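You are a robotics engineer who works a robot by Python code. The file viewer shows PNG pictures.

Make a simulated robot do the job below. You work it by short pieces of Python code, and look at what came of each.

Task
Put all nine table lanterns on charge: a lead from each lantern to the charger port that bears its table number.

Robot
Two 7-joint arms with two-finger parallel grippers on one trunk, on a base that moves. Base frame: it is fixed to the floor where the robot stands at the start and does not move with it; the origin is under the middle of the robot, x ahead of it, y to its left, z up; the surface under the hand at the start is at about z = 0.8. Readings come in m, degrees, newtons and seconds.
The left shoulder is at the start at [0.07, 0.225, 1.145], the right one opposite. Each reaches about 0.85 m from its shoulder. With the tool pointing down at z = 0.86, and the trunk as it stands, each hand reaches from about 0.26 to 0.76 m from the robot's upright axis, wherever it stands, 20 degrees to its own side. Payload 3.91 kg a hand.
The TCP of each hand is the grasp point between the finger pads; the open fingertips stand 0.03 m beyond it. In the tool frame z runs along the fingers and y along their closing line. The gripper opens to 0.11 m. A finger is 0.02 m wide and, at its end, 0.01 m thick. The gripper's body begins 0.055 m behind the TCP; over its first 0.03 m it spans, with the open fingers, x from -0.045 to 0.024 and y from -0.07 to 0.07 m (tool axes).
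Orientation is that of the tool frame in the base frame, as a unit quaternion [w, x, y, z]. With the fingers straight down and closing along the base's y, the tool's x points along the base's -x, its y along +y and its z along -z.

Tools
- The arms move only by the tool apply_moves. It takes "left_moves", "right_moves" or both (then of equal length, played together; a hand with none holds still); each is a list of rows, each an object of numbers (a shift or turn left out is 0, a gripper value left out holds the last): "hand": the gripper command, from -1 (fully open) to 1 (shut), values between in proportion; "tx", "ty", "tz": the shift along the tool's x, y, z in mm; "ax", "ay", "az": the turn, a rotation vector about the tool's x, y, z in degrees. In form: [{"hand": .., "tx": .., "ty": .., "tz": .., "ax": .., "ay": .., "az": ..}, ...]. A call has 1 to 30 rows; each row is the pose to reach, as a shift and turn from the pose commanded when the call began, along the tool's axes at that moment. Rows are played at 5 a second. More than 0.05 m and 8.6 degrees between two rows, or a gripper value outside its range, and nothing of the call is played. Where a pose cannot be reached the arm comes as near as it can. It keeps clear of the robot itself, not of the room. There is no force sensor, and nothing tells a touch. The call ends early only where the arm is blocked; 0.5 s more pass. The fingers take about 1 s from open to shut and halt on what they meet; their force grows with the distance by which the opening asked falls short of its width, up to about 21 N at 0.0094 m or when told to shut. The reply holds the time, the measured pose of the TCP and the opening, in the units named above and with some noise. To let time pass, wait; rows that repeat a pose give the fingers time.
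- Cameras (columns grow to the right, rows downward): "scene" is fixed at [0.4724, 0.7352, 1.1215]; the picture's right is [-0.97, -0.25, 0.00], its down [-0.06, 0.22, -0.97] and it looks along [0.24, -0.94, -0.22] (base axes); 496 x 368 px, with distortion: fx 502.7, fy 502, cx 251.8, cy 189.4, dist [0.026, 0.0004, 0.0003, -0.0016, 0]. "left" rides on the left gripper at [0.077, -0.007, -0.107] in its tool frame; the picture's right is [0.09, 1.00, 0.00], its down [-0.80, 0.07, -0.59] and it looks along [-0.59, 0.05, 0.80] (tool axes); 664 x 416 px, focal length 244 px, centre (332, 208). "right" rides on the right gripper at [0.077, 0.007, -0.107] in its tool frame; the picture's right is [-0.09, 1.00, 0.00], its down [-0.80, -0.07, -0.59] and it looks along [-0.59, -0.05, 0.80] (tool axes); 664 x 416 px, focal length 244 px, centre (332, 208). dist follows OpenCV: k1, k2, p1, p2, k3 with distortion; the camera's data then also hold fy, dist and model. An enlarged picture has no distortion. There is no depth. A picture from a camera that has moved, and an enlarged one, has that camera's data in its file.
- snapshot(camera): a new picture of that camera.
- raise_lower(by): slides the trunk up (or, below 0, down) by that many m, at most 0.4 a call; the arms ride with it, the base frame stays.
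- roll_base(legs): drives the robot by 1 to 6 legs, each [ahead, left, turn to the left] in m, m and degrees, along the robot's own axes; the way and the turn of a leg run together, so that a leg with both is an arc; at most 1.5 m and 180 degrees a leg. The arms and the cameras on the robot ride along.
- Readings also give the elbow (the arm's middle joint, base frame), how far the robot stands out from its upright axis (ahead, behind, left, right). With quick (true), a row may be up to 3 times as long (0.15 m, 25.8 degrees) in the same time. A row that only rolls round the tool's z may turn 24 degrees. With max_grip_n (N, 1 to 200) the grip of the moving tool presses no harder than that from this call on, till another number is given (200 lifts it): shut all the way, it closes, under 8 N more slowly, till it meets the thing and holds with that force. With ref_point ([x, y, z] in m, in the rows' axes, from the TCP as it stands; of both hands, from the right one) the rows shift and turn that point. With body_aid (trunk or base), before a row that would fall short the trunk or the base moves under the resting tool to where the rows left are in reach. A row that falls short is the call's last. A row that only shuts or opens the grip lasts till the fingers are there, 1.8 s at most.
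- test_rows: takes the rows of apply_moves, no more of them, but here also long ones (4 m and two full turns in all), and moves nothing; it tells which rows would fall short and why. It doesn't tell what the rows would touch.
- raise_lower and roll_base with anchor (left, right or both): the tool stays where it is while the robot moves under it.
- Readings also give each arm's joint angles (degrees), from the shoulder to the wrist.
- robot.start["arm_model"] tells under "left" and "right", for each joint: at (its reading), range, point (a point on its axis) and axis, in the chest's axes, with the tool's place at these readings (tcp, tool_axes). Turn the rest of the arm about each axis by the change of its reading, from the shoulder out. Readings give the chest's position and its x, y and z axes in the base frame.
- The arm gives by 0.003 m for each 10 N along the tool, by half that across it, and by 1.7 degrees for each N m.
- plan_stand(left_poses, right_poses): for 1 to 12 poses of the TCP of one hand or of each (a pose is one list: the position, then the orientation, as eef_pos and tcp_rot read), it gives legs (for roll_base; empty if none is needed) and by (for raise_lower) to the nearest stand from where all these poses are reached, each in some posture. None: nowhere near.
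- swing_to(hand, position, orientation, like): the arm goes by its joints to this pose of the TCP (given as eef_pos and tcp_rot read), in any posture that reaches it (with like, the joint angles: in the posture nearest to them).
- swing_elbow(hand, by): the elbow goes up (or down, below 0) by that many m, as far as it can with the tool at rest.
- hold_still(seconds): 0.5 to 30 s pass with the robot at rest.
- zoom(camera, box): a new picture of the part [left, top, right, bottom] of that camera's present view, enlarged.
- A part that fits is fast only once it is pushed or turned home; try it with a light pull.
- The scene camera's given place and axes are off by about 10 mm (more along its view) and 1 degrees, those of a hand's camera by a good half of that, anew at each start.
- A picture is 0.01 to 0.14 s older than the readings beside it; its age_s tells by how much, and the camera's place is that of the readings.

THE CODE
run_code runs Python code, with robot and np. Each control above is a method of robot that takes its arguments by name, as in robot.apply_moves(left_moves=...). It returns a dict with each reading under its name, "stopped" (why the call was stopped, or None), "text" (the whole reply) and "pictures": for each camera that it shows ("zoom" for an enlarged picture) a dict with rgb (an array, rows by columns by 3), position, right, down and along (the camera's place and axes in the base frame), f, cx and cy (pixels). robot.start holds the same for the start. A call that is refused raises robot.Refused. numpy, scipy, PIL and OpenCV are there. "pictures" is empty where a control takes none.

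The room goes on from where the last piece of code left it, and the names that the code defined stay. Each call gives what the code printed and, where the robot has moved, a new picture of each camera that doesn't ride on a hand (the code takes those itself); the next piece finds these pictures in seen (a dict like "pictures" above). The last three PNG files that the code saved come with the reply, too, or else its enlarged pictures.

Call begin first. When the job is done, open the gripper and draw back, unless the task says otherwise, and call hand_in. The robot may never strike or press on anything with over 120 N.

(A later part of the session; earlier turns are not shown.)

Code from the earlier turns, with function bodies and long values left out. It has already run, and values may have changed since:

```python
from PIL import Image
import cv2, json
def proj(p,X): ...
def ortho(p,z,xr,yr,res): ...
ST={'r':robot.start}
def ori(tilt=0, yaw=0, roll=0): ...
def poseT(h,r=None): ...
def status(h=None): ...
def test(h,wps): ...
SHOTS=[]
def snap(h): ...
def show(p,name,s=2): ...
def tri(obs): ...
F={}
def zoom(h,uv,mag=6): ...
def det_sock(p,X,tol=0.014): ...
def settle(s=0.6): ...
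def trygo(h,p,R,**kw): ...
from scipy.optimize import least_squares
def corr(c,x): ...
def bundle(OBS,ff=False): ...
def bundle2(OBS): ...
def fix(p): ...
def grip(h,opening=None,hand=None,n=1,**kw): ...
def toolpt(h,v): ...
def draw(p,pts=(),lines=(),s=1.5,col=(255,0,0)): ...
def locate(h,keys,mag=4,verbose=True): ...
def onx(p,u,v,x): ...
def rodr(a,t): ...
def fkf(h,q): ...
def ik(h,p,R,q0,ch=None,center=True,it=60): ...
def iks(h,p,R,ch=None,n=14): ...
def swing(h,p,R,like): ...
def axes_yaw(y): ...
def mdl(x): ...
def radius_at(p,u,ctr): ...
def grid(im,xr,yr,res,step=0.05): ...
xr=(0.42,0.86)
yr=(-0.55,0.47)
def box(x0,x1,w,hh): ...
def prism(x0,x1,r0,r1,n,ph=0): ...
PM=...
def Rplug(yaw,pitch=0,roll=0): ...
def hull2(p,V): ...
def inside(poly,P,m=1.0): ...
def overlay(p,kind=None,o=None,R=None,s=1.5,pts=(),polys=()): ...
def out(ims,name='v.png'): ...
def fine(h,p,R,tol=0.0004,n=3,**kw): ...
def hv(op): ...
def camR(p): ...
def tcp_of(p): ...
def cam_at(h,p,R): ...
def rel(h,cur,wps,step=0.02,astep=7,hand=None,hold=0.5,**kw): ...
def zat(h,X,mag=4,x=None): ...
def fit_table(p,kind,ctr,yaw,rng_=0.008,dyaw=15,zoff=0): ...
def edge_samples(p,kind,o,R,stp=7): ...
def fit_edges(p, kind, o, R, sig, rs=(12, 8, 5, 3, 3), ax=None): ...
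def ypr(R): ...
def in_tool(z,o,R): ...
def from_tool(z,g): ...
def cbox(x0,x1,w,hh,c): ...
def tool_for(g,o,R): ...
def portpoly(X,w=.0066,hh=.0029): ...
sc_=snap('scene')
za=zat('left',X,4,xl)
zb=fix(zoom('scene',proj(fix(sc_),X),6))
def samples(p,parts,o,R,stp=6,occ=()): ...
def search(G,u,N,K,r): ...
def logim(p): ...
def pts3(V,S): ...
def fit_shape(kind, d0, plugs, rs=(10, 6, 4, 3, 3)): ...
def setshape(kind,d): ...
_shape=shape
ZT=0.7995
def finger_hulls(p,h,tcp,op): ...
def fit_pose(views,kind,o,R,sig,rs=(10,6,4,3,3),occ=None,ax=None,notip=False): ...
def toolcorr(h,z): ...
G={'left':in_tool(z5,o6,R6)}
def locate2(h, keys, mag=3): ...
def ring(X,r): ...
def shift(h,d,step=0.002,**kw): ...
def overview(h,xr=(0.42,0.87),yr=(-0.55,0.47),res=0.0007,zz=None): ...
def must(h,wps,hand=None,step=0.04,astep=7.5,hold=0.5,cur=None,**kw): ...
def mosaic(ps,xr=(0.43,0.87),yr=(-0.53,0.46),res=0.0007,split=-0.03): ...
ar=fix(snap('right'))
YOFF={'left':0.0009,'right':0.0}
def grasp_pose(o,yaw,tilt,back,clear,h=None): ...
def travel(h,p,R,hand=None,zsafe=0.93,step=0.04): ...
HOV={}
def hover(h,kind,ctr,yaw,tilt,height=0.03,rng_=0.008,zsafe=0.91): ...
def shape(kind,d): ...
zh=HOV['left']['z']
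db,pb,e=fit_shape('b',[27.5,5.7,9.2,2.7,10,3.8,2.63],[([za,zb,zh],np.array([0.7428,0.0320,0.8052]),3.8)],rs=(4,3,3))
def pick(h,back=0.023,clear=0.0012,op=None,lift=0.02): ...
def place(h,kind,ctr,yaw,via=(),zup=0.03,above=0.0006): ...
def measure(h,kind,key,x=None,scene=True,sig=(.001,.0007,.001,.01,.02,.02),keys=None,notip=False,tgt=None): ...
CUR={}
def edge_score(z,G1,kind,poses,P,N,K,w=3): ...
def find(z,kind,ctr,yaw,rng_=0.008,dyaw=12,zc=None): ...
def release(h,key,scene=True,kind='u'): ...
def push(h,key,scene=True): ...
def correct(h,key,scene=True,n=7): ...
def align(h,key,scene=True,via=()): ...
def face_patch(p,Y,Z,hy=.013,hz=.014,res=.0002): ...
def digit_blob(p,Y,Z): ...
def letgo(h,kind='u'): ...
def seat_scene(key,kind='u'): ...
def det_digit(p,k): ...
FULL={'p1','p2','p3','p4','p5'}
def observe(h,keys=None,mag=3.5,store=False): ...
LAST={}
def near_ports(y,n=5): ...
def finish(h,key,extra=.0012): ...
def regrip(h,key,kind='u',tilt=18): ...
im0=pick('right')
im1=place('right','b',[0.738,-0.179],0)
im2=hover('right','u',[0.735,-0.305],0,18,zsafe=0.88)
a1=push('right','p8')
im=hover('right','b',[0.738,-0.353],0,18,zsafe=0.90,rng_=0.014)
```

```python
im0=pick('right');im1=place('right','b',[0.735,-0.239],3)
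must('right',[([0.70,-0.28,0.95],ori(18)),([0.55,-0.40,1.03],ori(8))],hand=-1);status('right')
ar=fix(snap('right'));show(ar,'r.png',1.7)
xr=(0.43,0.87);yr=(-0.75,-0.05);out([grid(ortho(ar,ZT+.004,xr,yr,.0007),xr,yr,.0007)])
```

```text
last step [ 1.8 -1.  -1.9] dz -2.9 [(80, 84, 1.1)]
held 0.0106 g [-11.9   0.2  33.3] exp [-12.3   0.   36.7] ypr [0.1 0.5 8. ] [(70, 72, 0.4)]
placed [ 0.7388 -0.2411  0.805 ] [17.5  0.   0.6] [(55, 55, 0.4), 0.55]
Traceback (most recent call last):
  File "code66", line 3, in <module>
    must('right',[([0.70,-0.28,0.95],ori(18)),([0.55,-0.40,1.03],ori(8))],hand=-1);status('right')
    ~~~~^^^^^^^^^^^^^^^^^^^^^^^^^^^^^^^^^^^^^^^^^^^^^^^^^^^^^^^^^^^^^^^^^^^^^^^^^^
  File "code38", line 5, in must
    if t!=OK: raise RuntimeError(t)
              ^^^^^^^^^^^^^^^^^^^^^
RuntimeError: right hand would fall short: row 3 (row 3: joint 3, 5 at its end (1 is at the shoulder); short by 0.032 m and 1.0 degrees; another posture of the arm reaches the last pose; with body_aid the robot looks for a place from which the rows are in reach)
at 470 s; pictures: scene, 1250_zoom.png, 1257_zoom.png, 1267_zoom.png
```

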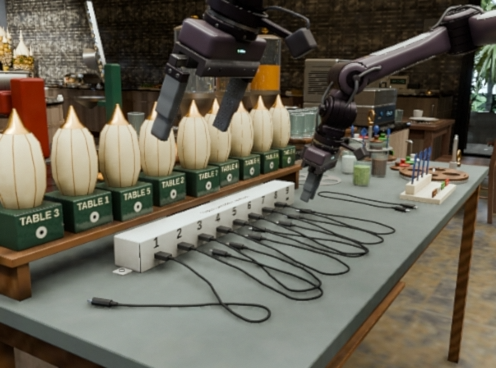

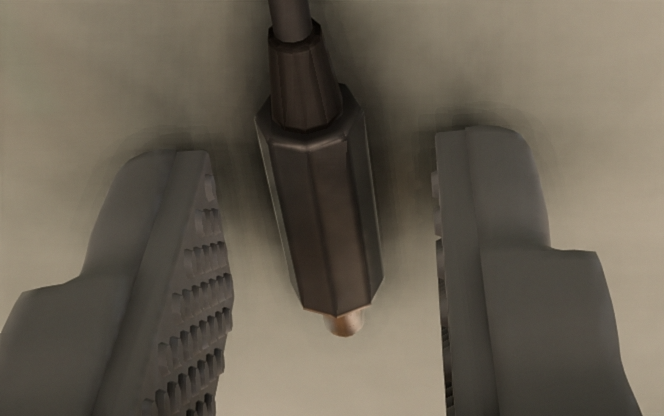

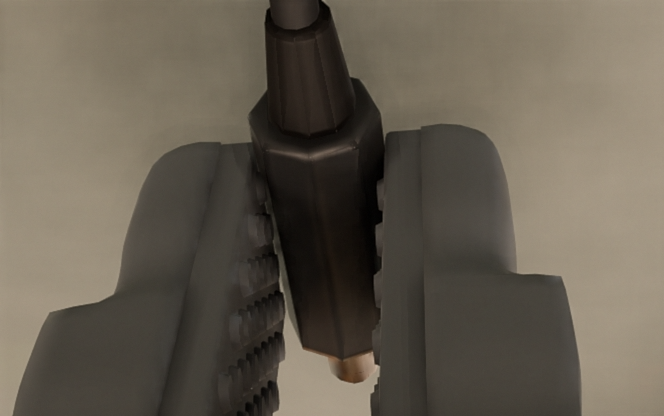

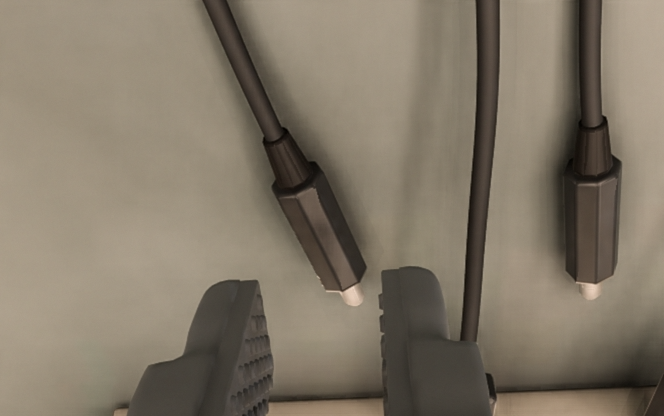

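```python
Image.new('RGB',(8,8)).save('n.png')
must('right',[([0.70,-0.28,0.95],ori(18)),([0.56,-0.36,1.0],ori(14))],hand=-1);status('right')
ar=fix(snap('right'));show(ar,'r.png',1.7)
xr=(0.43,0.87);yr=(-0.75,-0.05);out([grid(ortho(ar,ZT+.004,xr,yr,.0007),xr,yr,.0007)])
```

```text
right [ 0.557  -0.3624  0.9993] [13.95  0.25 -0.09] open 0.1098 j [107.5, 89.6, -101.4, 127.2, -83.7, -4.9, 127.1] elb [ 0.255 -0.525  1.23 ]
at 473 s; pictures: scene, n.png, r.png, v.png
```

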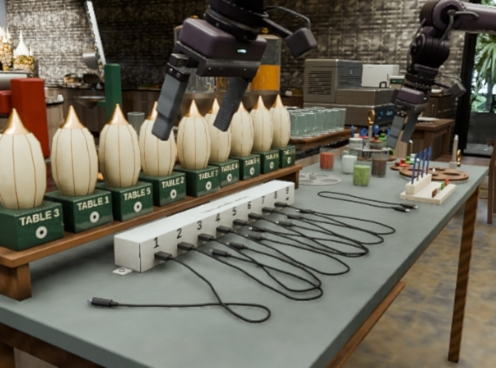

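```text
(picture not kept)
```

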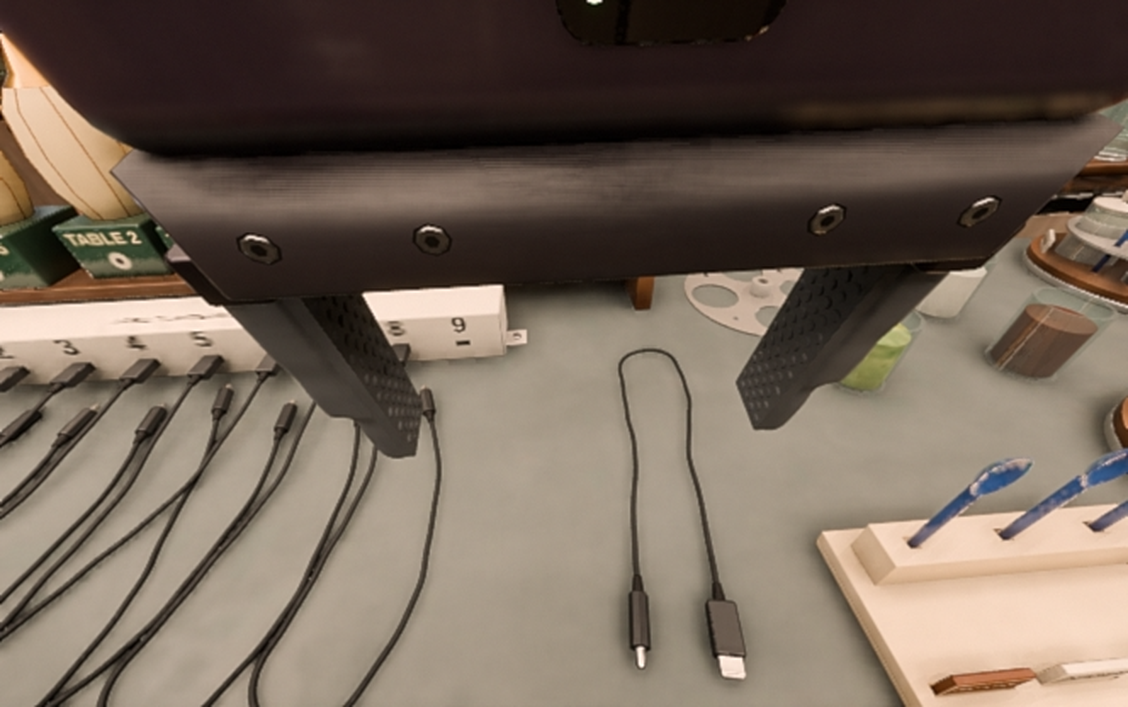

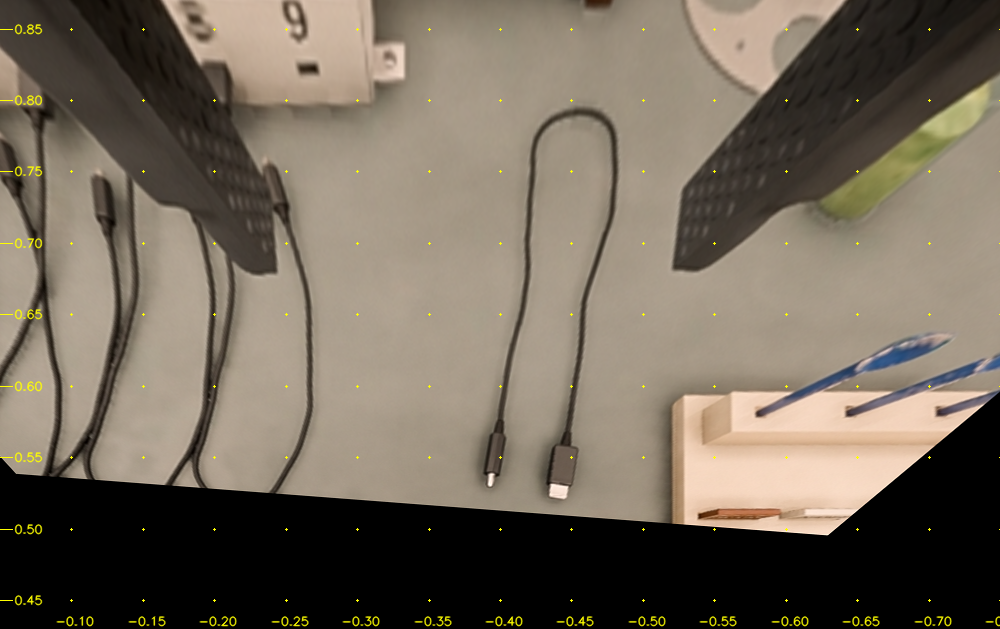

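```python
o=np.array([0.544,-0.4435,0])+Rplug(173).apply([.013,0,0]);pg,Rg=grasp_pose(o,173,15,.023,.001,'right');print(pg)
W=[([0.60,-0.36,0.97],ori(10,45)),([0.60,-0.36,0.96],ori(10,90)),([0.58,-0.38,0.95],ori(12,135)),([0.56,-0.42,0.94],ori(15,173)),(pg+[0,0,.03],Rg),(pg,Rg)]
print(test('right',W))
q=ST['r']['right_joint angles']
for p,R in W:
    q,e,m,el=ik('right',p,R,q);print(q.round(),round(e,4),round(m),el.round(2))
```

```text
[ 0.55230179 -0.44451933  0.83303189]
every row is in reach
[ 110.   79. -113.  110.  -77.    5.   77.] 0.0 7 [ 0.31 -0.52  1.25]
[ 114.   73. -120.  104.  -77.   14.   30.] 0.0 7 [ 0.33 -0.51  1.26]
[ 117.   69. -128.   99.  -80.   19.  -18.] 0.0 4 [ 0.35 -0.5   1.27]
[ 119.   66. -135.   95.  -84.   18.  -60.] 0.0015 0 [ 0.36 -0.49  1.28]
[ 100.   68. -125.   88.  -78.   11.  -65.] 0.0 6 [ 0.36 -0.5   1.24]
[  93.   66. -122.   85.  -75.   10.  -66.] 0.0 9 [ 0.37 -0.49  1.23]
at 473 s; pictures: scene
```

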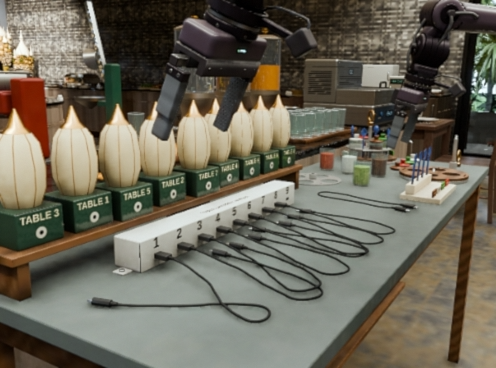

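```python
must('right',[([0.60,-0.36,0.95],ori(10,45)),([0.60,-0.36,0.93],ori(8,90))],hand=hv(0.05))
must('right',[([0.58,-0.38,0.92],ori(8,135)),([0.565,-0.41,0.905],ori(12,173))]);status('right')
im=hover('right','u',[0.544,-0.4435],173,15,zsafe=0.89);status('right');out([im])
```

```text
right [ 0.565  -0.4099  0.9054] [ 11.98 172.69  -0.05] open 0.0508 j [104.8, 69.6, -121.3, 96.0, -82.3, 9.8, -58.3] elb [ 0.353 -0.502  1.254]
found u [ 0.5329 -0.4417  0.8042] [170.5  -0.    0. ] [(80, 80, 0.8), 0.55]
right [ 0.5501 -0.4446  0.8616] [ 14.96 173.13   0.29] open 0.0508 j [98.7, 68.8, -123.4, 88.4, -78.3, 10.0, -65.2] elb [ 0.361 -0.5    1.237]
at 482 s; pictures: scene, v.png
```

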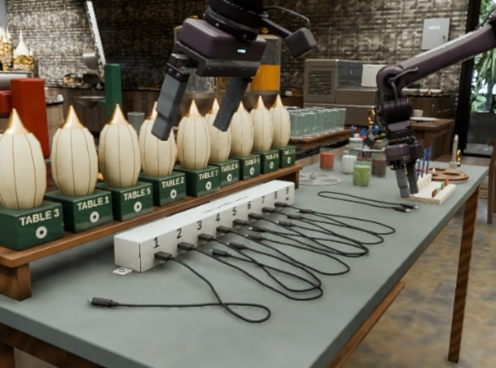

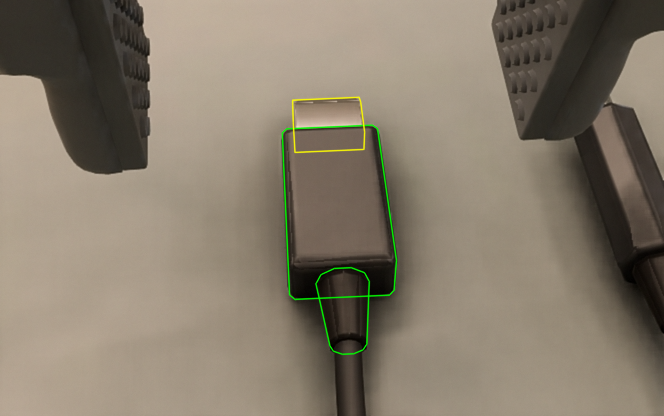

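```python
im=pick('right',lift=0.03)
must('right',[([0.565,-0.39,0.88],ori(15,155)),([0.60,-0.335,0.88],ori(15,100))],step=.02,astep=6)
must('right',[([0.665,-0.30,0.875],ori(15,45)),([0.725,-0.28,0.87],ori(15,5))],step=.02,astep=6);status('right')
out([im,overlay(fix(zoom('scene',proj(fix(sc_),np.array([.66,-0.35,.82])),3.5)),s=1.6)])
```

```text
last step [ 0.6 -0.1 -4.7] dz 0.8 [(104, 107, 0.5)]
held 0.0161 g [-12.2   0.3  32.4] exp [-13.3  -0.   32.9] ypr [-0.1 -0.8  0.4] [(99, 100, 0.5)]
right [ 0.7268 -0.2812  0.8705] [15.13  5.36 -0.13] open 0.0164 j [88.4, 52.5, -104.9, 90.4, -60.9, -9.3, 121.4] elb [ 0.434 -0.449  1.208]
at 498 s; pictures: scene, v.png
```

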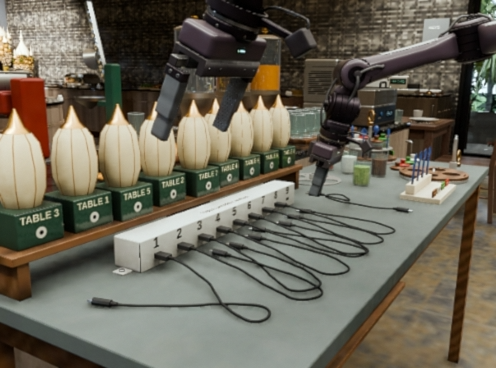

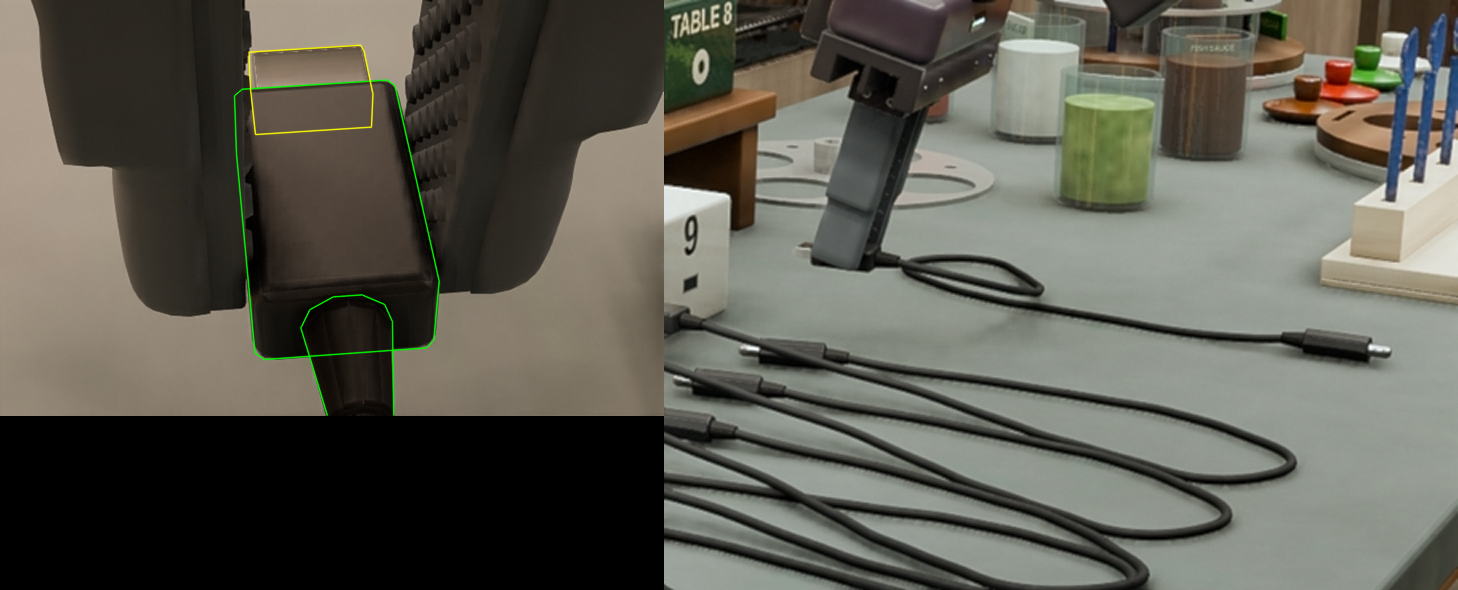

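```python
a0=align('right','p9');print(LAST);a1=push('right','p9');finish('right','p9');seat_scene('p9')
must('right',[([0.70,-0.28,0.95],ori(18)),([0.58,-0.33,1.0],ori(14))],hand=-1)
must('left',[([0.60,0.22,1.0],ori(14))]);
al=fix(snap('left'));ar=fix(snap('right'));out(a0+a1,'w.png');out([mosaic([al,ar])])
```

```text
plug-p9 [-13.2  -0.1  -0. ] ypr [0.2 1.1 0.2] slip [-0.7 -0.   1.2] [(101, 101, 0.5), (28, 33, 0.4)]
right [ 0.7702 -0.2684  0.8493] [15.7  -0.25 -0.12] open 0.0164 j [85.0, 43.6, -103.9, 78.0, -59.2, -9.2, 124.1] elb [ 0.464 -0.417  1.196]
{'keys': ['d8', 'd7']}
  read [11.2 -0.9  0.9]
  plug-p9 [-0.8  0.   0.3] ypr [0.4 0.8 0.1] slip [-0.1  0.1 -0.1] [(78, 78, 0.5), (21, 24, 0.5)]
  plug-p9 [-0.1  0.2  0.2] ypr [0.4 0.4 0.1] slip [ 0.1  0.  -0. ] [(78, 78, 0.5), (21, 24, 0.2)]
  over 4.8
p9 [-0.2 -0.  -0.1] [-0.   0.3  0.1] [(62, 62, 0.1)]
at 517 s; pictures: scene, w.png, v.png
```

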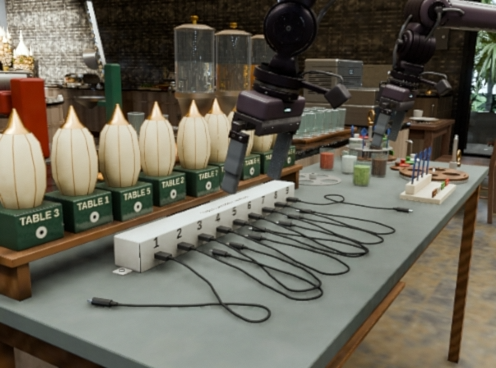

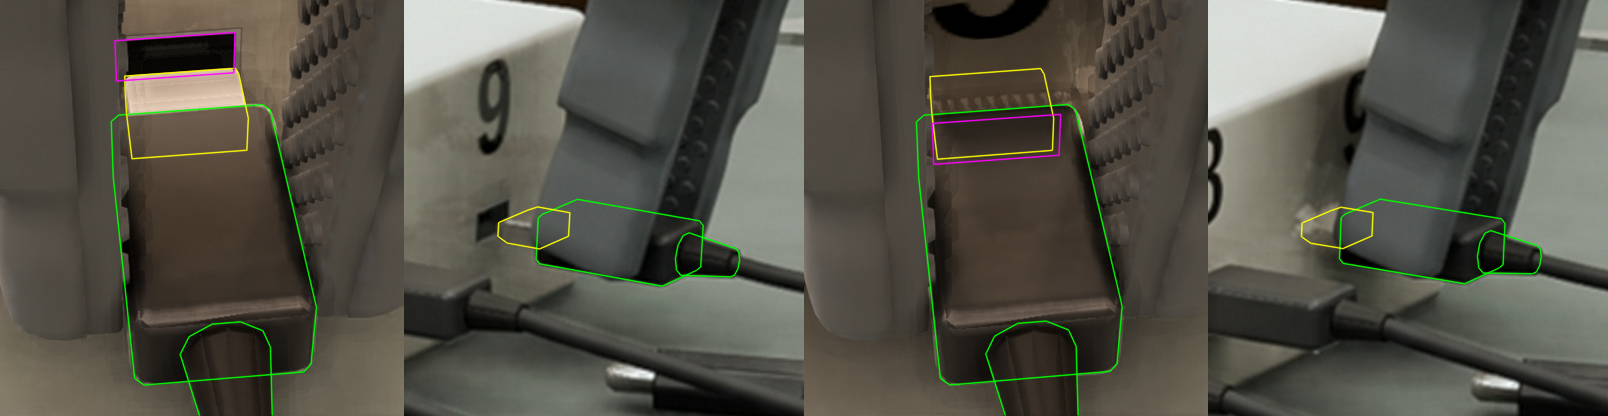

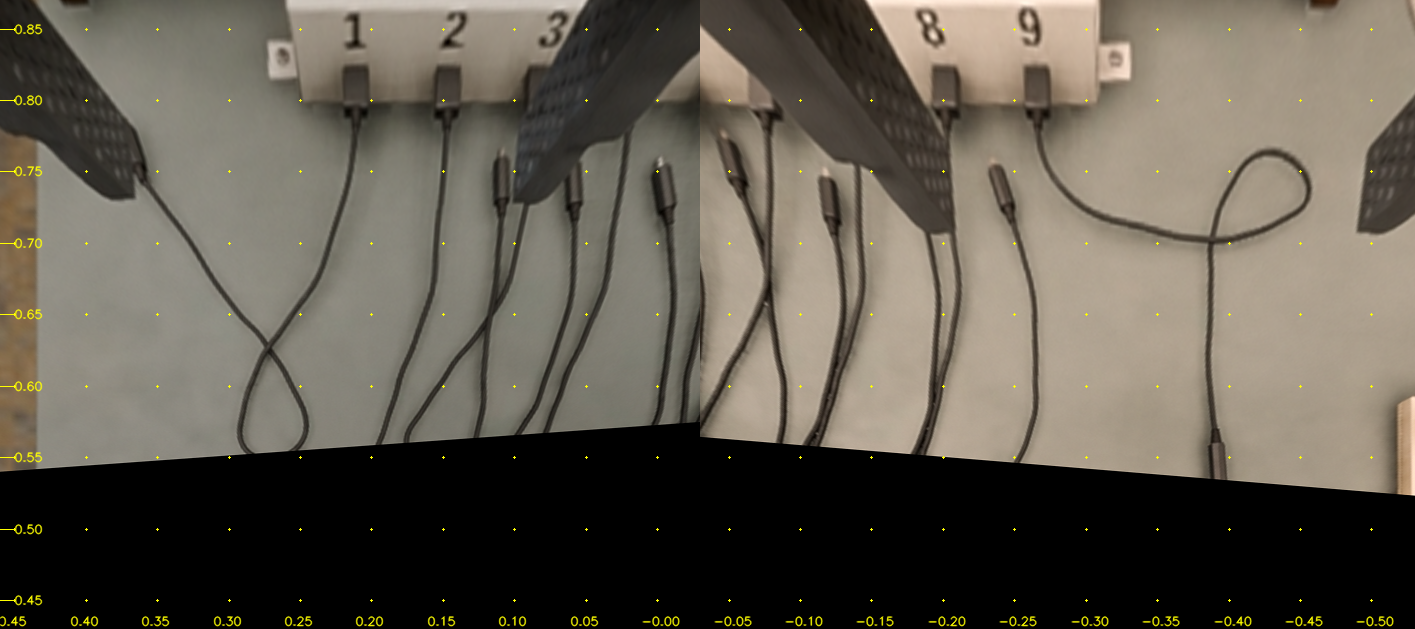

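```python
must('right',[([0.62,-0.36,1.0],ori(22))])
im=hover('left','b',[0.757,0.366],36,26,zsafe=0.92,rng_=0.012);status('left');print(LAST)
H=HOV['left'];zs1=fix(zoom('scene',proj(fix(sc_),H['o']-H['R'].apply([.013,0,0])),6))
out([overlay(H['z'],s=1),overlay(zs1,s=1.13)],'w.png');out([im,overlay(zs1,'b',H['o'],H['R'],1.13)])
```

```text
found b [0.7779 0.371  0.8051] [25.3 -0.1  8.7] [(41, 55, 1.1), 0.34]
left [0.7456 0.359  0.8587] [25.72 36.36  0.1 ] open 0.0495 j [92.8, 50.4, -117.5, 86.7, -56.8, -21.5, 161.6] elb [0.439 0.445 1.226]
{'keys': []}
at 522 s; pictures: scene, w.png, v.png
```

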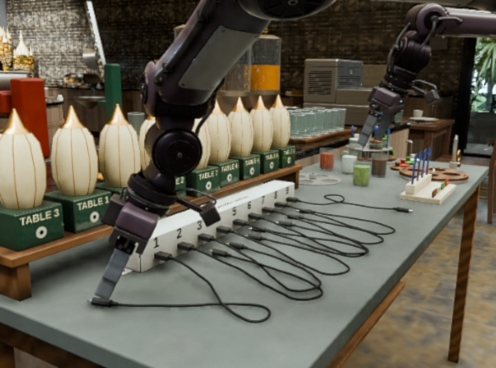

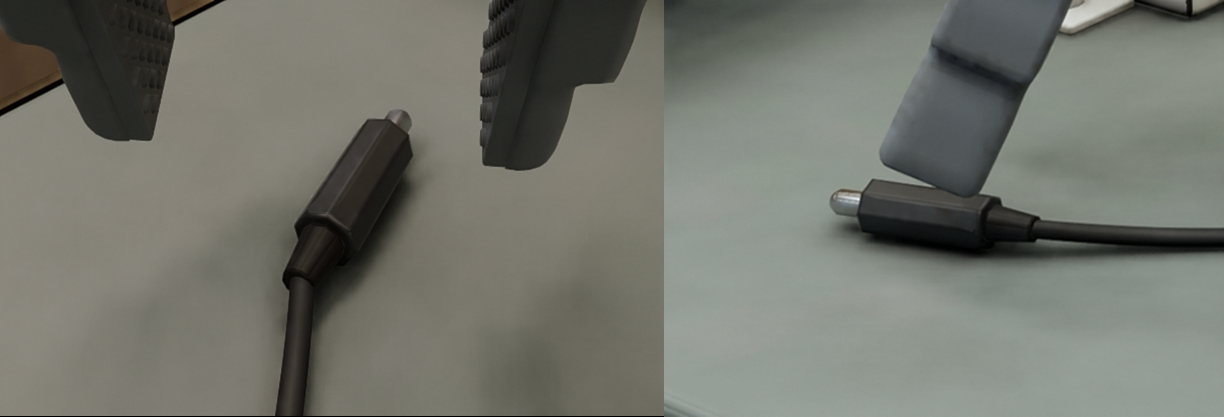

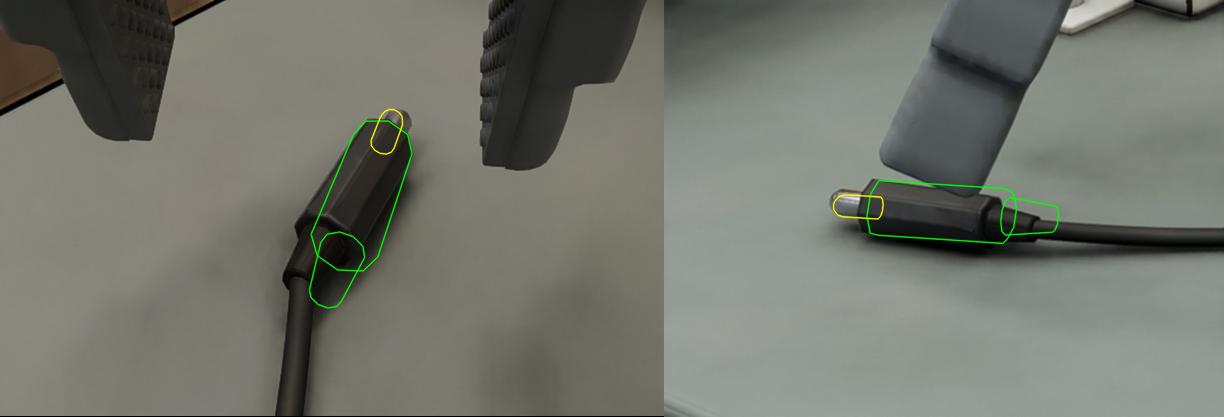

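```python
zA=zat('left',H['o']-H['R'].apply([.013,0,0]),6)
im=hover('left','b',[0.765,0.3675],14,26,zsafe=0.85,rng_=0.008);H=HOV['left']
zB=zat('left',H['o']-H['R'].apply([.013,0,0]),6);zs1=fix(zoom('scene',proj(fix(sc_),H['o']-H['R'].apply([.013,0,0])),6))
out([overlay(zA,s=1.6)[60:660,250:800],overlay(zB,s=1.6)[60:660,250:800],overlay(zs1,s=3)[300:900,350:1050]],'w.png')
```

```text
found b [0.7792 0.3711 0.805 ] [17.1  0.   5.8] [(56, 56, 0.3), 0.51]
at 523 s; pictures: scene, w.png
```

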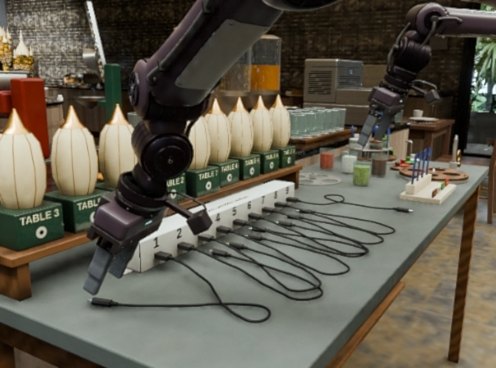

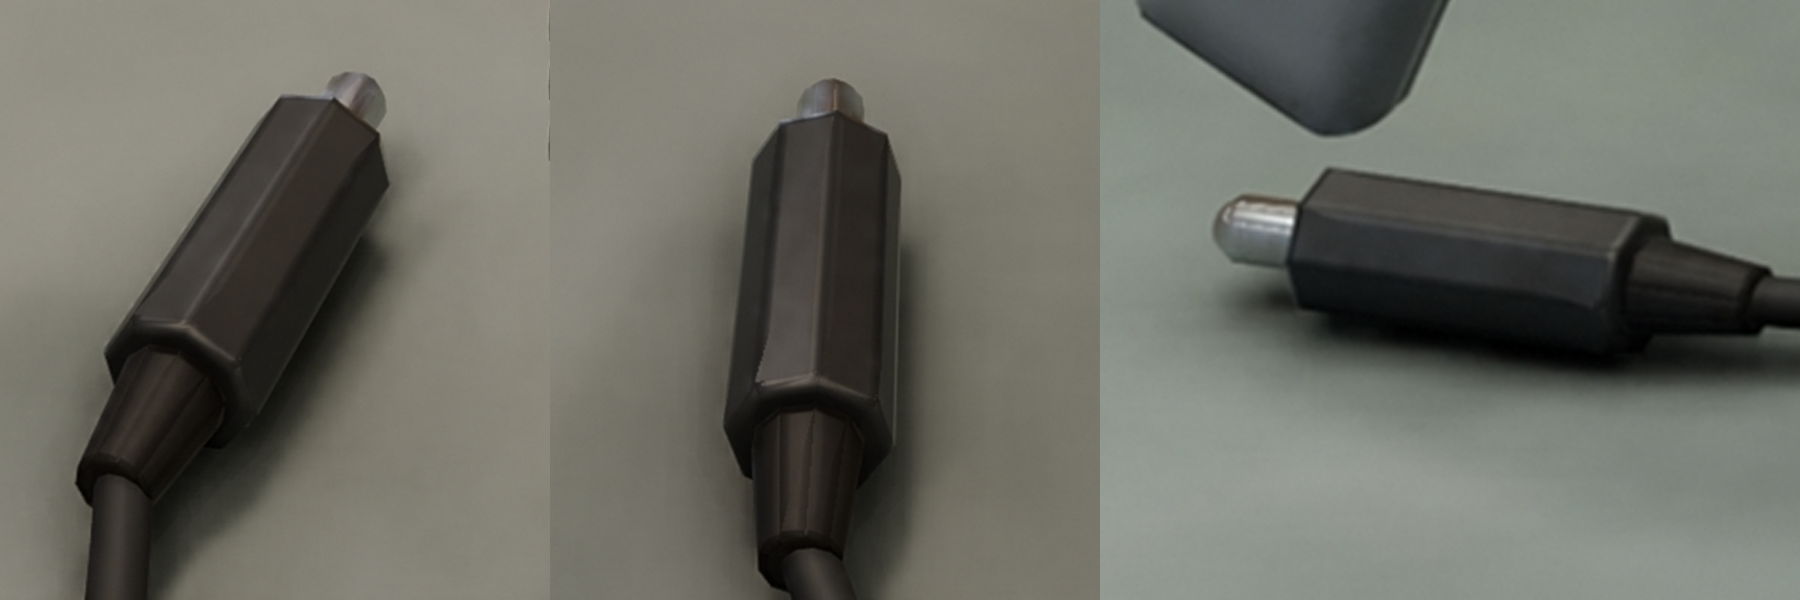

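```python
def shape(kind,d):
    if kind=='u': return _shape(kind,d)
    Lb,r,Lt,rp,Lr,r0,r1,bv=np.asarray(d)/1000
    return [np.vstack([prism(0,-Lb+bv,r,r,8),prism(-Lb,-Lb,r-bv,r-bv,8)[:8]]),prism(-Lb,-Lb-Lr,r0,r1,12),np.vstack([prism(0,Lt-rp,rp,rp,12),prism(Lt-.5*rp,Lt-.13*rp,.866*rp,.5*rp,12),[[Lt,0,0]]])]
oo,yy=H['o'],ypr(H['R'])[0]
db,pb2,e=fit_shape('b',[27.5,5.7,9.3,2.75,10,3.9,2.65,.8],[([za,zb,zh],pb[0][0],3.8),([zA],oo,yy),([zB],oo,yy),([zs1],oo,yy)],rs=(8,5,3,2,2))
print(db.round(2),[(o.round(4),ypr(R)) for o,R in pb2],e);setshape('b',db)
out([overlay(zA,'b',*pb2[1],1.2)[40:500,180:620],overlay(zB,'b',*pb2[2],1.2)[40:500,180:620],overlay(zs1,'b',*pb2[3],2.5)[250:710,280:900]],'w.png')
for zz,(o_,R_) in zip((zA,zB),pb2[1:3]):
    o,R,q=fit_pose([zz],'b',o_,R_,[.002,.0015,.001,.2,.04,.02],rs=(6,4,3));print((o-o_)*1000,ypr(R),q)
# lantern base outlines from the earlier survey pictures
ims=[]
for p_,yr in((fix(SHOTS[2]),(-0.1,0.45)),(fix(SHOTS[3]),(-0.5,0.05))):
    pass
print([(s_['id'],s_['cam'],s_['position'].round(2)) for s_ in SHOTS[:24]])
```

```text
[27.77  5.88  9.68  2.61 10.01  3.85  2.65  0.6 ] [(array([0.7427, 0.0319, 0.805 ]), array([ 3.6, -0. ,  0. ])), (array([0.7785, 0.3708, 0.805 ]), array([16.7, -0. ,  0. ])), (array([0.7787, 0.3707, 0.805 ]), array([17.1, -0. ,  0. ])), (array([0.7792, 0.3716, 0.805 ]), array([17.8, -0. ,  0. ]))] 0.44025784034366755
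[ 0.06281816  0.09996042 -0.00371607] [16.6  0.5  3.5] [(71, 84, 0.5)]
[ 0.64219021  0.18935361 -0.59737495] [17.   0.5  7.3] [(83, 84, 0.4)]
[(0, 'left', array([0.5 , 0.22, 1.15])), (1, 'right', array([ 0.51, -0.24,  1.14])), (2, 'right', array([ 0.44, -0.22,  1.2 ])), (3, 'right', array([ 0.36, -0.19,  1.18])), (4, 'left', array([0.54, 0.14, 1.05])), (5, 'left', array([0.54, 0.14, 1.05])), (6, 'left', array([0.55, 0.33, 0.99])), (7, 'left', array([0.58, 0.24, 1.06])), (8, 'left', array([0.53, 0.14, 0.97])), (9, 'left', array([0.54, 0.21, 0.99])), (10, 'left', array([0.6 , 0.2 , 0.98])), (11, 'left', array([0.52, 0.29, 1.1 ])), (12, 'right', array([ 0.54, -0.17,  1.06])), (13, 'right', array([ 0.55, -0.35,  0.99])), (14, 'right', array([ 0.58, -0.26,  1.06])), (15, 'right', array([ 0.53, -0.19,  0.97])), (16, 'right', array([ 0.54, -0.23,  0.99])), (17, 'right', array([ 0.57, -0.21,  1.04])), (18, 'right', array([ 0.6 , -0.2 ,  0.98])), (19, 'right', array([ 0.53, -0.35,  1.09])), (20, 'left', array([0.51, 0.33, 1.11])), (21, 'right', array([ 0.53, -0.35,  1.09])), (22, 'right', array([ 0.62, -0.23,  0.98])), (23, 'right', array([ 0.62, -0.23,  0.98]))]
at 523 s; pictures: w.png
```

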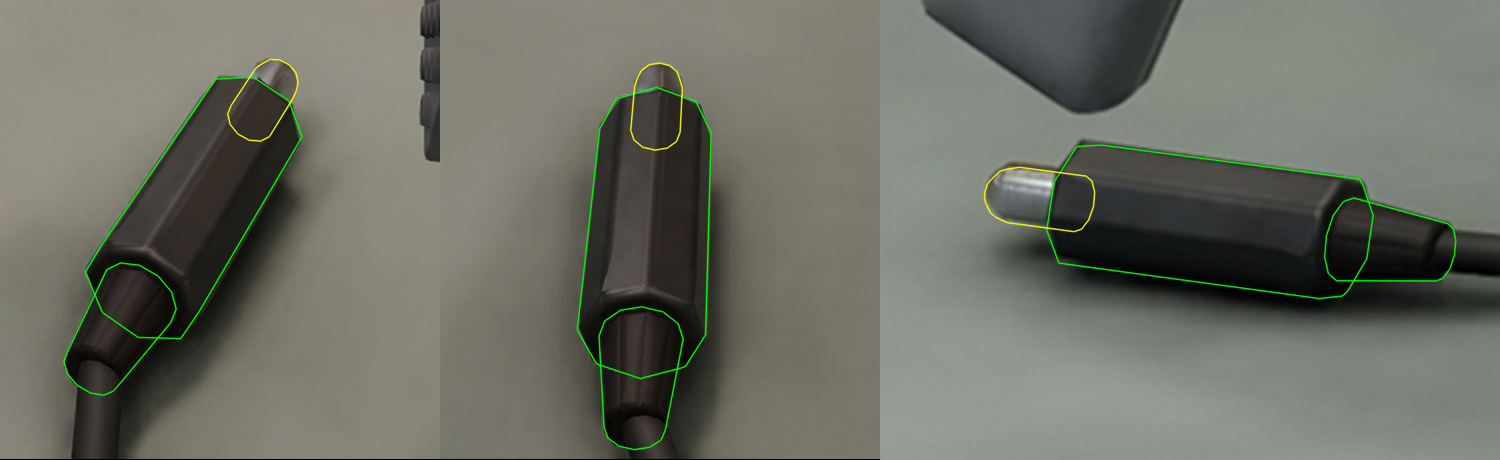

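```python
SK=['s3','s1','s5','s2','s7','s4','s9','s6','s8']
must('left',[([0.73,0.33,0.95],ori(26,10)),([0.72,0.225,0.97],ori(25))],hand=-1)
xl=locate('left',None)
def top_patch(h,k,x,zt):
    zz=zat(h,F[k]+[0,0,.015],2.5,x);X,Y=F[k][:2]
    im=np.ascontiguousarray(ortho(zz,zt,(X-.03,X+.04),(Y-.05,Y+.05),.0003));cv2.line(im,(0,133),(340,133),(255,255,0),1);cv2.putText(im,k,(5,225),0,.6,(255,255,0),2);return im
ims=[top_patch('left',k,xl,0.925) for k in('s1','s5')]
must('left',[([0.72,0.36,0.97],ori(25))]);xl=locate('left',None);ims.append(top_patch('left','s3',xl,0.925))
must('right',[([0.72,-0.38,0.97],ori(25))]);xx=locate('right',None);ims2=[top_patch('right',k,xx,0.925) for k in('s6','s8')]
must('right',[([0.72,-0.18,0.97],ori(25))]);xx=locate('right',None);ims2+=[top_patch('right',k,xx,0.925) for k in('s4','s9')]
must('left',[([0.72,0.2,0.97],ori(25))]);must('right',[([0.70,-0.33,0.99],ori(25))])
must('left',[([0.73,0.03,0.96],ori(25,-8))]);xl=locate('left',None);ims+=[top_patch('left',k,xl,0.925) for k in('s2','s7')]
A=np.hstack(ims);B=np.hstack(ims2);Image.fromarray(np.vstack([A,np.pad(B,((0,0),(0,A.shape[1]-B.shape[1]),(0,0)))])).save('v.png')
```

```text
loc ['d5', 'd6', 's4', 's7', 'd3', 'd4', 's5', 'd1', 'd2', 's1'] [-0.54  1.21  0.48  0.08  0.    0.12] rms 0.64
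loc ['d3', 's2', 'd1', 'd2', 's1', 's3'] [ 0.65  0.54  0.41  0.04 -0.03  0.01] rms 0.53
loc ['s6', 's8', 'd8', 'd9', 's4', 'd6', 'd7', 's7'] [ 0.22 -0.36 -0.49  0.06 -0.05 -0.06] rms 0.35
loc ['d8', 'd9', 's4', 's9', 'd6', 'd7', 's2', 'd4', 'd5', 'd3', 's5'] [-0.38  1.17 -0.21 -0.04  0.03 -0.11] rms 0.5
loc ['s6', 's8', 'd8', 'd9', 'd7', 'd4', 'd5', 's7', 's2', 'd2', 'd3', 's1', 'd1', 's3'] [-0.02  1.27 -0.35  0.05  0.01  0.03] rms 0.68
at 538 s; pictures: scene, v.png
```

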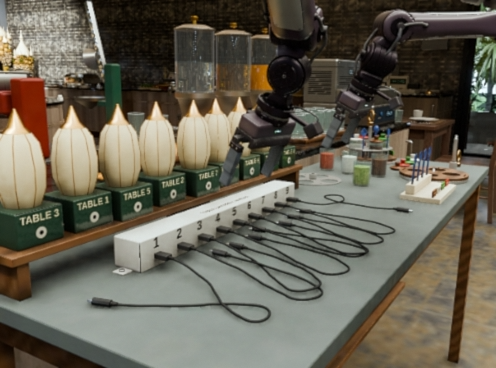

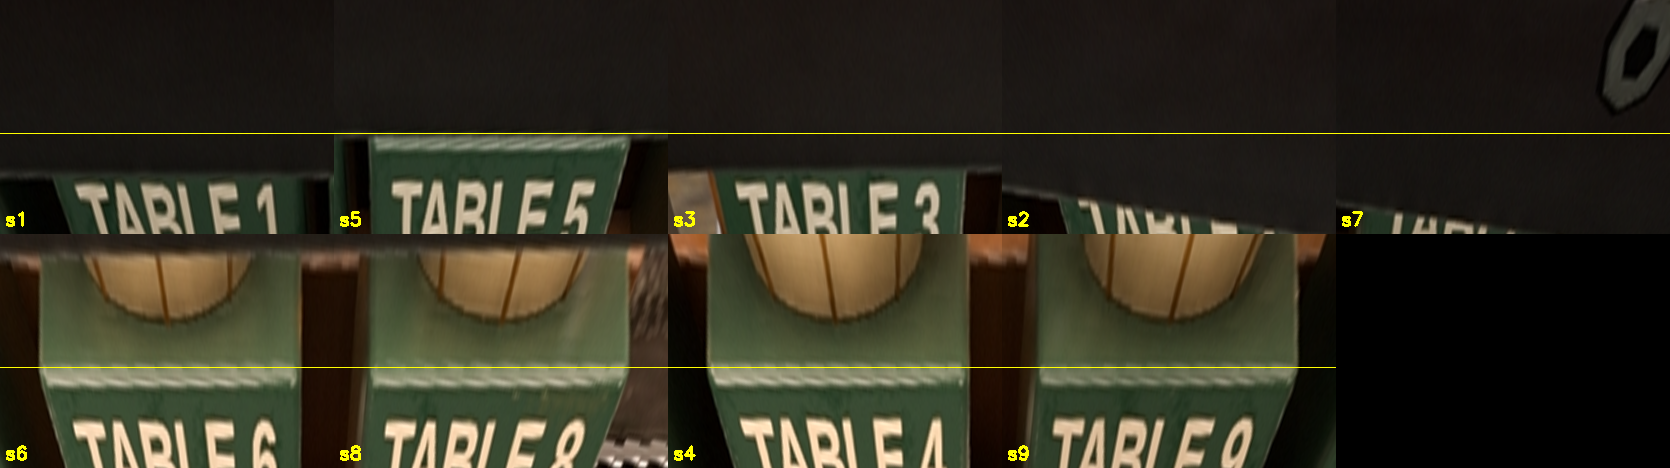

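```python
def pick(h,back=0.023,clear=0.0012,op=None,lift=0.02,dy=0):
    H=HOV[h];kind=H['kind'];o,Rp=H['o'],H['R'];yw=ypr(Rp)[0];op=op or PM[kind]['w']+0.013
    p,R=grasp_pose(o,yw,H['tilt'],back,0.0045,h);cur=tcp_of(H['z']);p=p+R.apply([0,dy,0])
    grip(h,op)
    rel(h,cur,[(p+[0,0,.016],R),(p,R)],step=0.008)
    z=zat(h,o-Rp.apply([.012,0,0]),5);o2,R2,q=fit_pose([z],kind,o,Rp,[.003,.003,.0003,.002 if kind=='u' else .1,.002,.05],rs=(14,8,5,3))
    dz=o2[2]-(ZT+PM[kind]['zc']);LAST['pre']=overlay(z,kind,o2,R2,1)
    p,R=grasp_pose(o2,ypr(R2)[0],H['tilt'],back,clear,h);cur=tcp_of(z);print('last step',((p-cur[0])*1000).round(1),'dz',round(dz*1000,1),q)
    rel(h,cur,[(p,R)],step=0.002)
    w=grip(h,hand=1);settle(0.5)
    g=(R.inv().apply(o2-p),R.inv()*Rplug(ypr(R2)[0],0,ypr(R2)[2]))
    cur=poseT(h);rel(h,cur,[(cur[0]+[0,0,lift],cur[1])],step=0.007)
    z=zat(h,toolpt(h,g[0])-Rp.apply([.014,0,0]),6);o3,R3=from_tool(z,g)
    o4,R4,q=fit_pose([z],kind,o3,R3,[.002,.0015,.001,.02 if kind=='u' else .2,.04,.02],rs=(14,10,6,4,3),occ=[finger_hulls(z,h,tcp_of(z),w)])
    G[h]=in_tool(z,o4,R4);print('held',ST['r'][h+'_opening'],'g',(G[h][0]*1000).round(1),'exp',(g[0]*1000).round(1),'ypr',ypr(ori(H['tilt'])*G[h][1]),q)
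    return overlay(z,kind,o4,R4,1)
must('left',[([0.72,0.2,0.96],ori(26,5))])
im=hover('left','b',[0.7665,0.3675],17,26,zsafe=0.92,rng_=0.005)
im1=pick('left',back=0.021,clear=0.001,lift=0.025)
def lantern_keys(key):
    return [k for k in SK if k!=key and abs(F[k][1]-F[key][1])<.22]+near_ports(F[key][1],4)
def carry(h,key,stand=0.012,tilt=26,via=()):
    g=G[h];Lt=PM['b']['Lt'];R=ori(tilt);y,pt,_=ypr(R*g[1])
    R=ori(tilt-(pt if abs(pt)>2.5 else 0),0);p=F[key]-[Lt+stand,0,0]-R.apply(g[0])
    p0,R_=poseT(h)
    must(h,[(np.r_[p0[:2],p0[2]+.03],R_)]+list(via)+[(p+[-.065,0,.012],R)],step=0.015,astep=5)
    must(h,[(p+[-.02,0,0],R),(p,R)],step=0.007)
carry('left','s1');status('left')
o,Rp,z,ims=measure('left','b','s1',keys=lantern_keys('s1'),sig=(.001,.0007,.001,.1,.02,.02));print(LAST['keys'])
out([im1[:,130:534]]+ims);show(fix(snap('left')),'l.png',1.5)
```

```text
found b [0.7798 0.3708 0.8049] [17.  -0.   7.2] [(58, 60, 0.5), 0.48]
last step [ 1.6  1.5 -5.1] dz 0.0 [(61, 66, 0.5)]
held 0.0108 g [-11.9   1.   36.1] exp [-10.9   0.9  36.1] ypr [-0.1  0.6  5.7] [(61, 75, 0.5)]
left [0.837  0.2715 0.916 ] [26.    0.16  0.37] open 0.0108 j [97.8, 39.2, -117.2, 74.4, -49.2, -4.3, 127.2] elb [0.478 0.4   1.25 ]
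  plug-s1 [-20.5   1.1   0.6] ypr [-0.  -0.3  1.3] slip [ 0.5 -0.1 -0.8] [(56, 71, 0.6), (27, 27, 0.5)]
['s2', 'd1', 'd2', 's5', 's3']
at 555 s; pictures: scene, v.png, l.png
```

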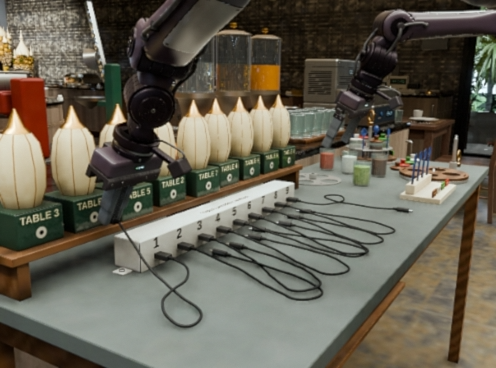

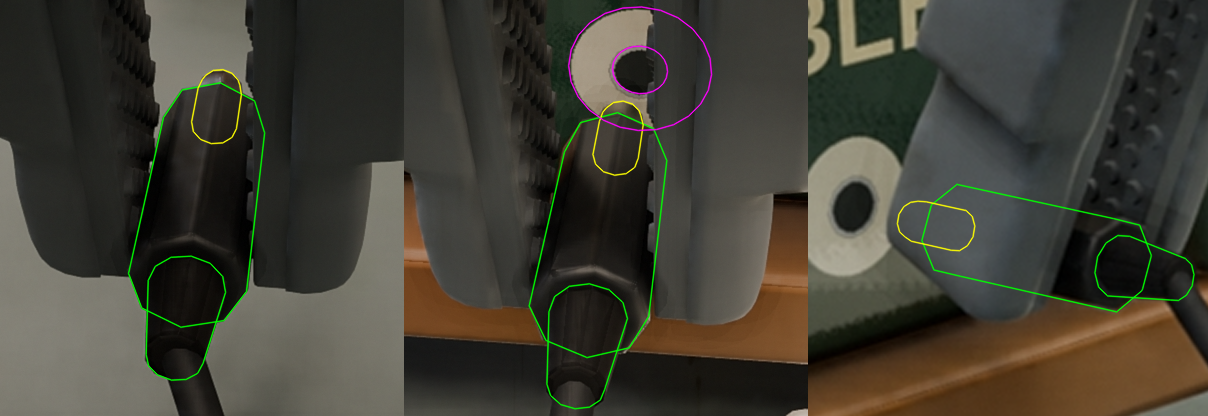

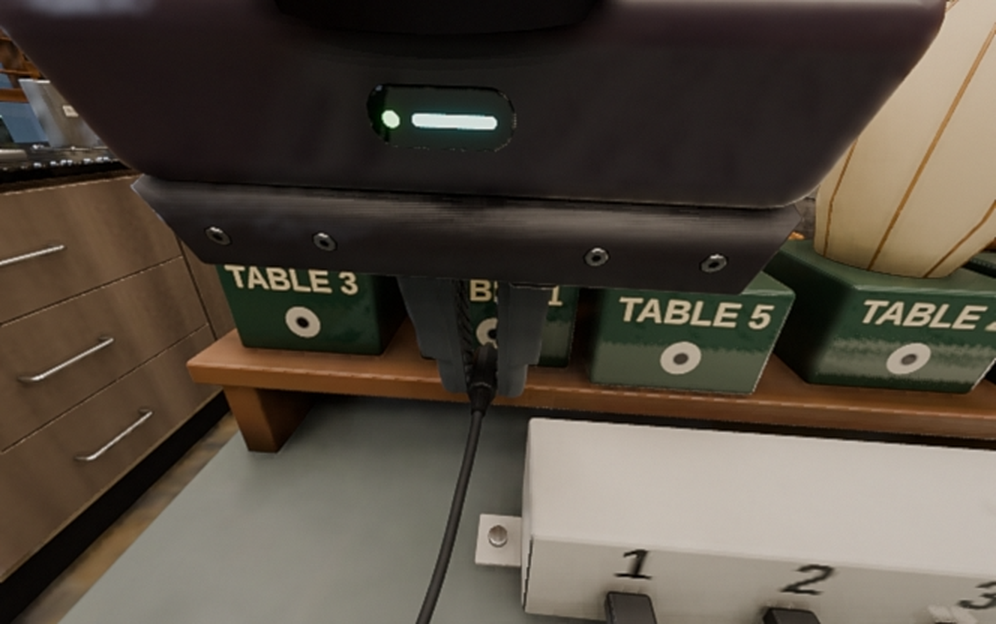

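```python
def fit_ring(views,X0,occ,sig=(.004,.002,.0001),rs=(14,8,5,3),r0=.0091):
    t=np.linspace(0,2*np.pi,120,endpoint=False);C=np.c_[0*t,np.cos(t),np.sin(t)];x=np.zeros(3);sig=np.array(sig)
    Gs=[-np.repeat(logim(p)[...,:1],3,2) for p in views]
    for r in rs:
        D=[]
        for p,Gm,oc in zip(views,Gs,occ):
            X=X0+x*sig;u=proj(p,X+r0*C);N=proj(p,X+(r0+.001)*C)-u;N/=np.linalg.norm(N,axis=1)[:,None];Hh,Ww=p['rgb'].shape[:2]
            k=np.array([5<a<Ww-5 and 5<b<Hh-5 and all(cv2.pointPolygonTest(h_,(float(a),float(b)),True)<-4 for h_ in oc) for a,b in u])
            if k.sum()<3: continue
            tg,w=search(Gm,u[k],N[k],np.zeros(k.sum()),r if p['cam']!='scene' else max(2,r*.6));D.append((p,C[k],N[k],tg,w))
        if not D: return X0,[]
        def res(x): return np.r_[np.concatenate([w*((proj(p,X0+x*sig+r0*c)-tg)*N).sum(1)/1.5 for p,c,N,tg,w in D]),x]
        x=least_squares(res,x,loss='soft_l1').x
    X=X0+x*sig
    return X,[(int((w>.5).sum()),round(float(np.median(np.abs(((proj(p,X+r0*c)-tg)*N).sum(1)))),1)) for p,c,N,tg,w in D]
def all_finger_hulls(p,tcp,op):
    Hs=[]
    for sg in(-1,1):
        for lv in(((.031,.010,.0095),(.013,.012,.011)),((.013,.012,.016),(-.04,.015,.02))):
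            V=np.array([[x*w,sg*(op/2+y),zz] for zz,w,t in lv for x in(-1,1) for y in(-.0005,t)]);Hs.append(hull2(p,tcp[1].apply(V+[0,YOFF[LAST['h']],0])+tcp[0]))
    return Hs
def mb(h,key,scene=True,notip=False,follow=False):
    LAST['h']=h;x=locate2(h,lantern_keys(key));g=G[h];X=toolpt(h,g[0])
    z=zat(h,X+[-.008,0,0],6,x);o,R=from_tool(z,g);t=tcp_of(z);op=ST['r'][h+'_opening']
    zs=fix(zoom('scene',proj(fix(sc_),o),6));vs=[z,zs] if scene else [z]
    o2,R2,q=fit_pose(vs,'b',o,R,(.001,.0007,.001,.05,.02,.01),rs=(6,4,3,3),occ=[finger_hulls(p_,h,t,op) for p_ in vs],notip=notip)
    g2=in_tool(z,o2,R2);G[h]=g2;m=PM['b']
    oc=[all_finger_hulls(p_,t,op)+[hull2(p_,R2.apply(V)+o2) for V in m['dark']+([] if notip else [m['tip']])] for p_ in vs]
    S0=F[key].copy()
    if follow:
        G1=[-logim(p_)[...,0] for p_ in vs];best=None
        for dx in np.arange(0,.0141,.002):
            S,qr=fit_ring(vs,F0[key]+[dx,0,0],oc,rs=(8,5,3));sc=sum(n/(1+e) for n,e in qr)
            if best is None or sc>best[0]: best=(sc,S,qr)
        S,qr=best[1:]
    else: S,qr=fit_ring(vs,S0,oc)
    print('  plug-%s'%key,((o2-S)*1000).round(1),'ypr',ypr(R2),'slip',((g2[0]-g[0])*1000).round(1),q,'ring moved',((S-F0[key])*1000).round(1),qr,len(LAST['keys']))
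    ims=[overlay(z,'b',o2,R2,1,polys=[ring(S,.0091)])[:,130:534]]
    im=overlay(zs,'b',o2,R2,2.2,polys=[ring(S,.0091)]);u=(proj(zs,o2)*2.2).astype(int);ims.append(im[max(0,u[1]-230):u[1]+186,max(0,u[0]-150):u[0]+250])
    return o2,R2,S,ims
F0={k:v.copy() for k,v in F.items()}
def correct_b(h,key,scene=True,n=7):
    Lt=PM['b']['Lt']
    for i in range(n):
        o,Rp,S,ims=mb(h,key,scene);e=o+Rp.apply([Lt*.6,0,0])-S;e[0]=o[0]-S[0]
        tol=.0004+.00007*i
        if abs(e[1])<tol and abs(e[2])<tol and e[0]>-Lt-.005: break
        cur=poseT(h);y,pt,_=ypr(Rp);dR=Rplug(-y if abs(y)>1.5 else 0,-pt if abs(pt)>2.5 else 0)
        oc=toolpt(h,G[h][0]);d=np.array([-Lt-.0035-e[0],-(o-S)[1] if abs(y)>1.5 else -e[1],-(o-S)[2] if abs(pt)>2.5 else -e[2]])
        if i>0: d*=0.8
        p=oc+d+dR.apply(cur[0]-oc);R=dR*cur[1]
        rel(h,cur,[(p-[.008,0,0],R),(p-[.008,0,0],R),(p,R)],step=0.0025)
    else: out(ims);raise RuntimeError('not aligned')
    CUR[h]=(o,Rp,S);status(h);return ims
out(correct_b('left','s1'))
```

```text
plug-s1 [-20.6   1.5   0.7] ypr [-0.  -0.5  0.8] slip [ 0.  -0.  -0.1] [(57, 71, 0.6), (24, 25, 0.5)] ring moved [-0.  -0.3 -0.1] [(42, 0.5), (80, 0.5)] 5
  plug-s1 [-14.9   0.4  -0.3] ypr [-0.  -0.2  0.9] slip [ 0.  -0.  -0.1] [(60, 71, 0.6), (24, 25, 0.5)] ring moved [ 0.2 -0.6 -0.1] [(19, 1.1), (66, 0.5)] 4
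  plug-s1 [-13.3   1.3   0.4] ypr [-0. -0.  1.] slip [ 0.   0.  -0.1] [(62, 71, 0.5), (24, 25, 0.5)] ring moved [ 0.1 -0.5 -0.1] [(19, 0.6), (63, 0.4)] 4
  plug-s1 [-12.3  -0.1   0.1] ypr [ 0.  -0.2  3.8] slip [-0.1  0.   0.1] [(62, 71, 0.6), (24, 24, 0.4)] ring moved [ 0.2 -0.6 -0.2] [(17, 0.6), (66, 0.5)] 4
left [0.8456 0.2692 0.9168] [25.99  0.05  0.4 ] open 0.0108 j [96.8, 37.7, -116.2, 71.6, -49.4, -3.7, 126.3] elb [0.484 0.395 1.247]
at 562 s; pictures: scene, v.png
```

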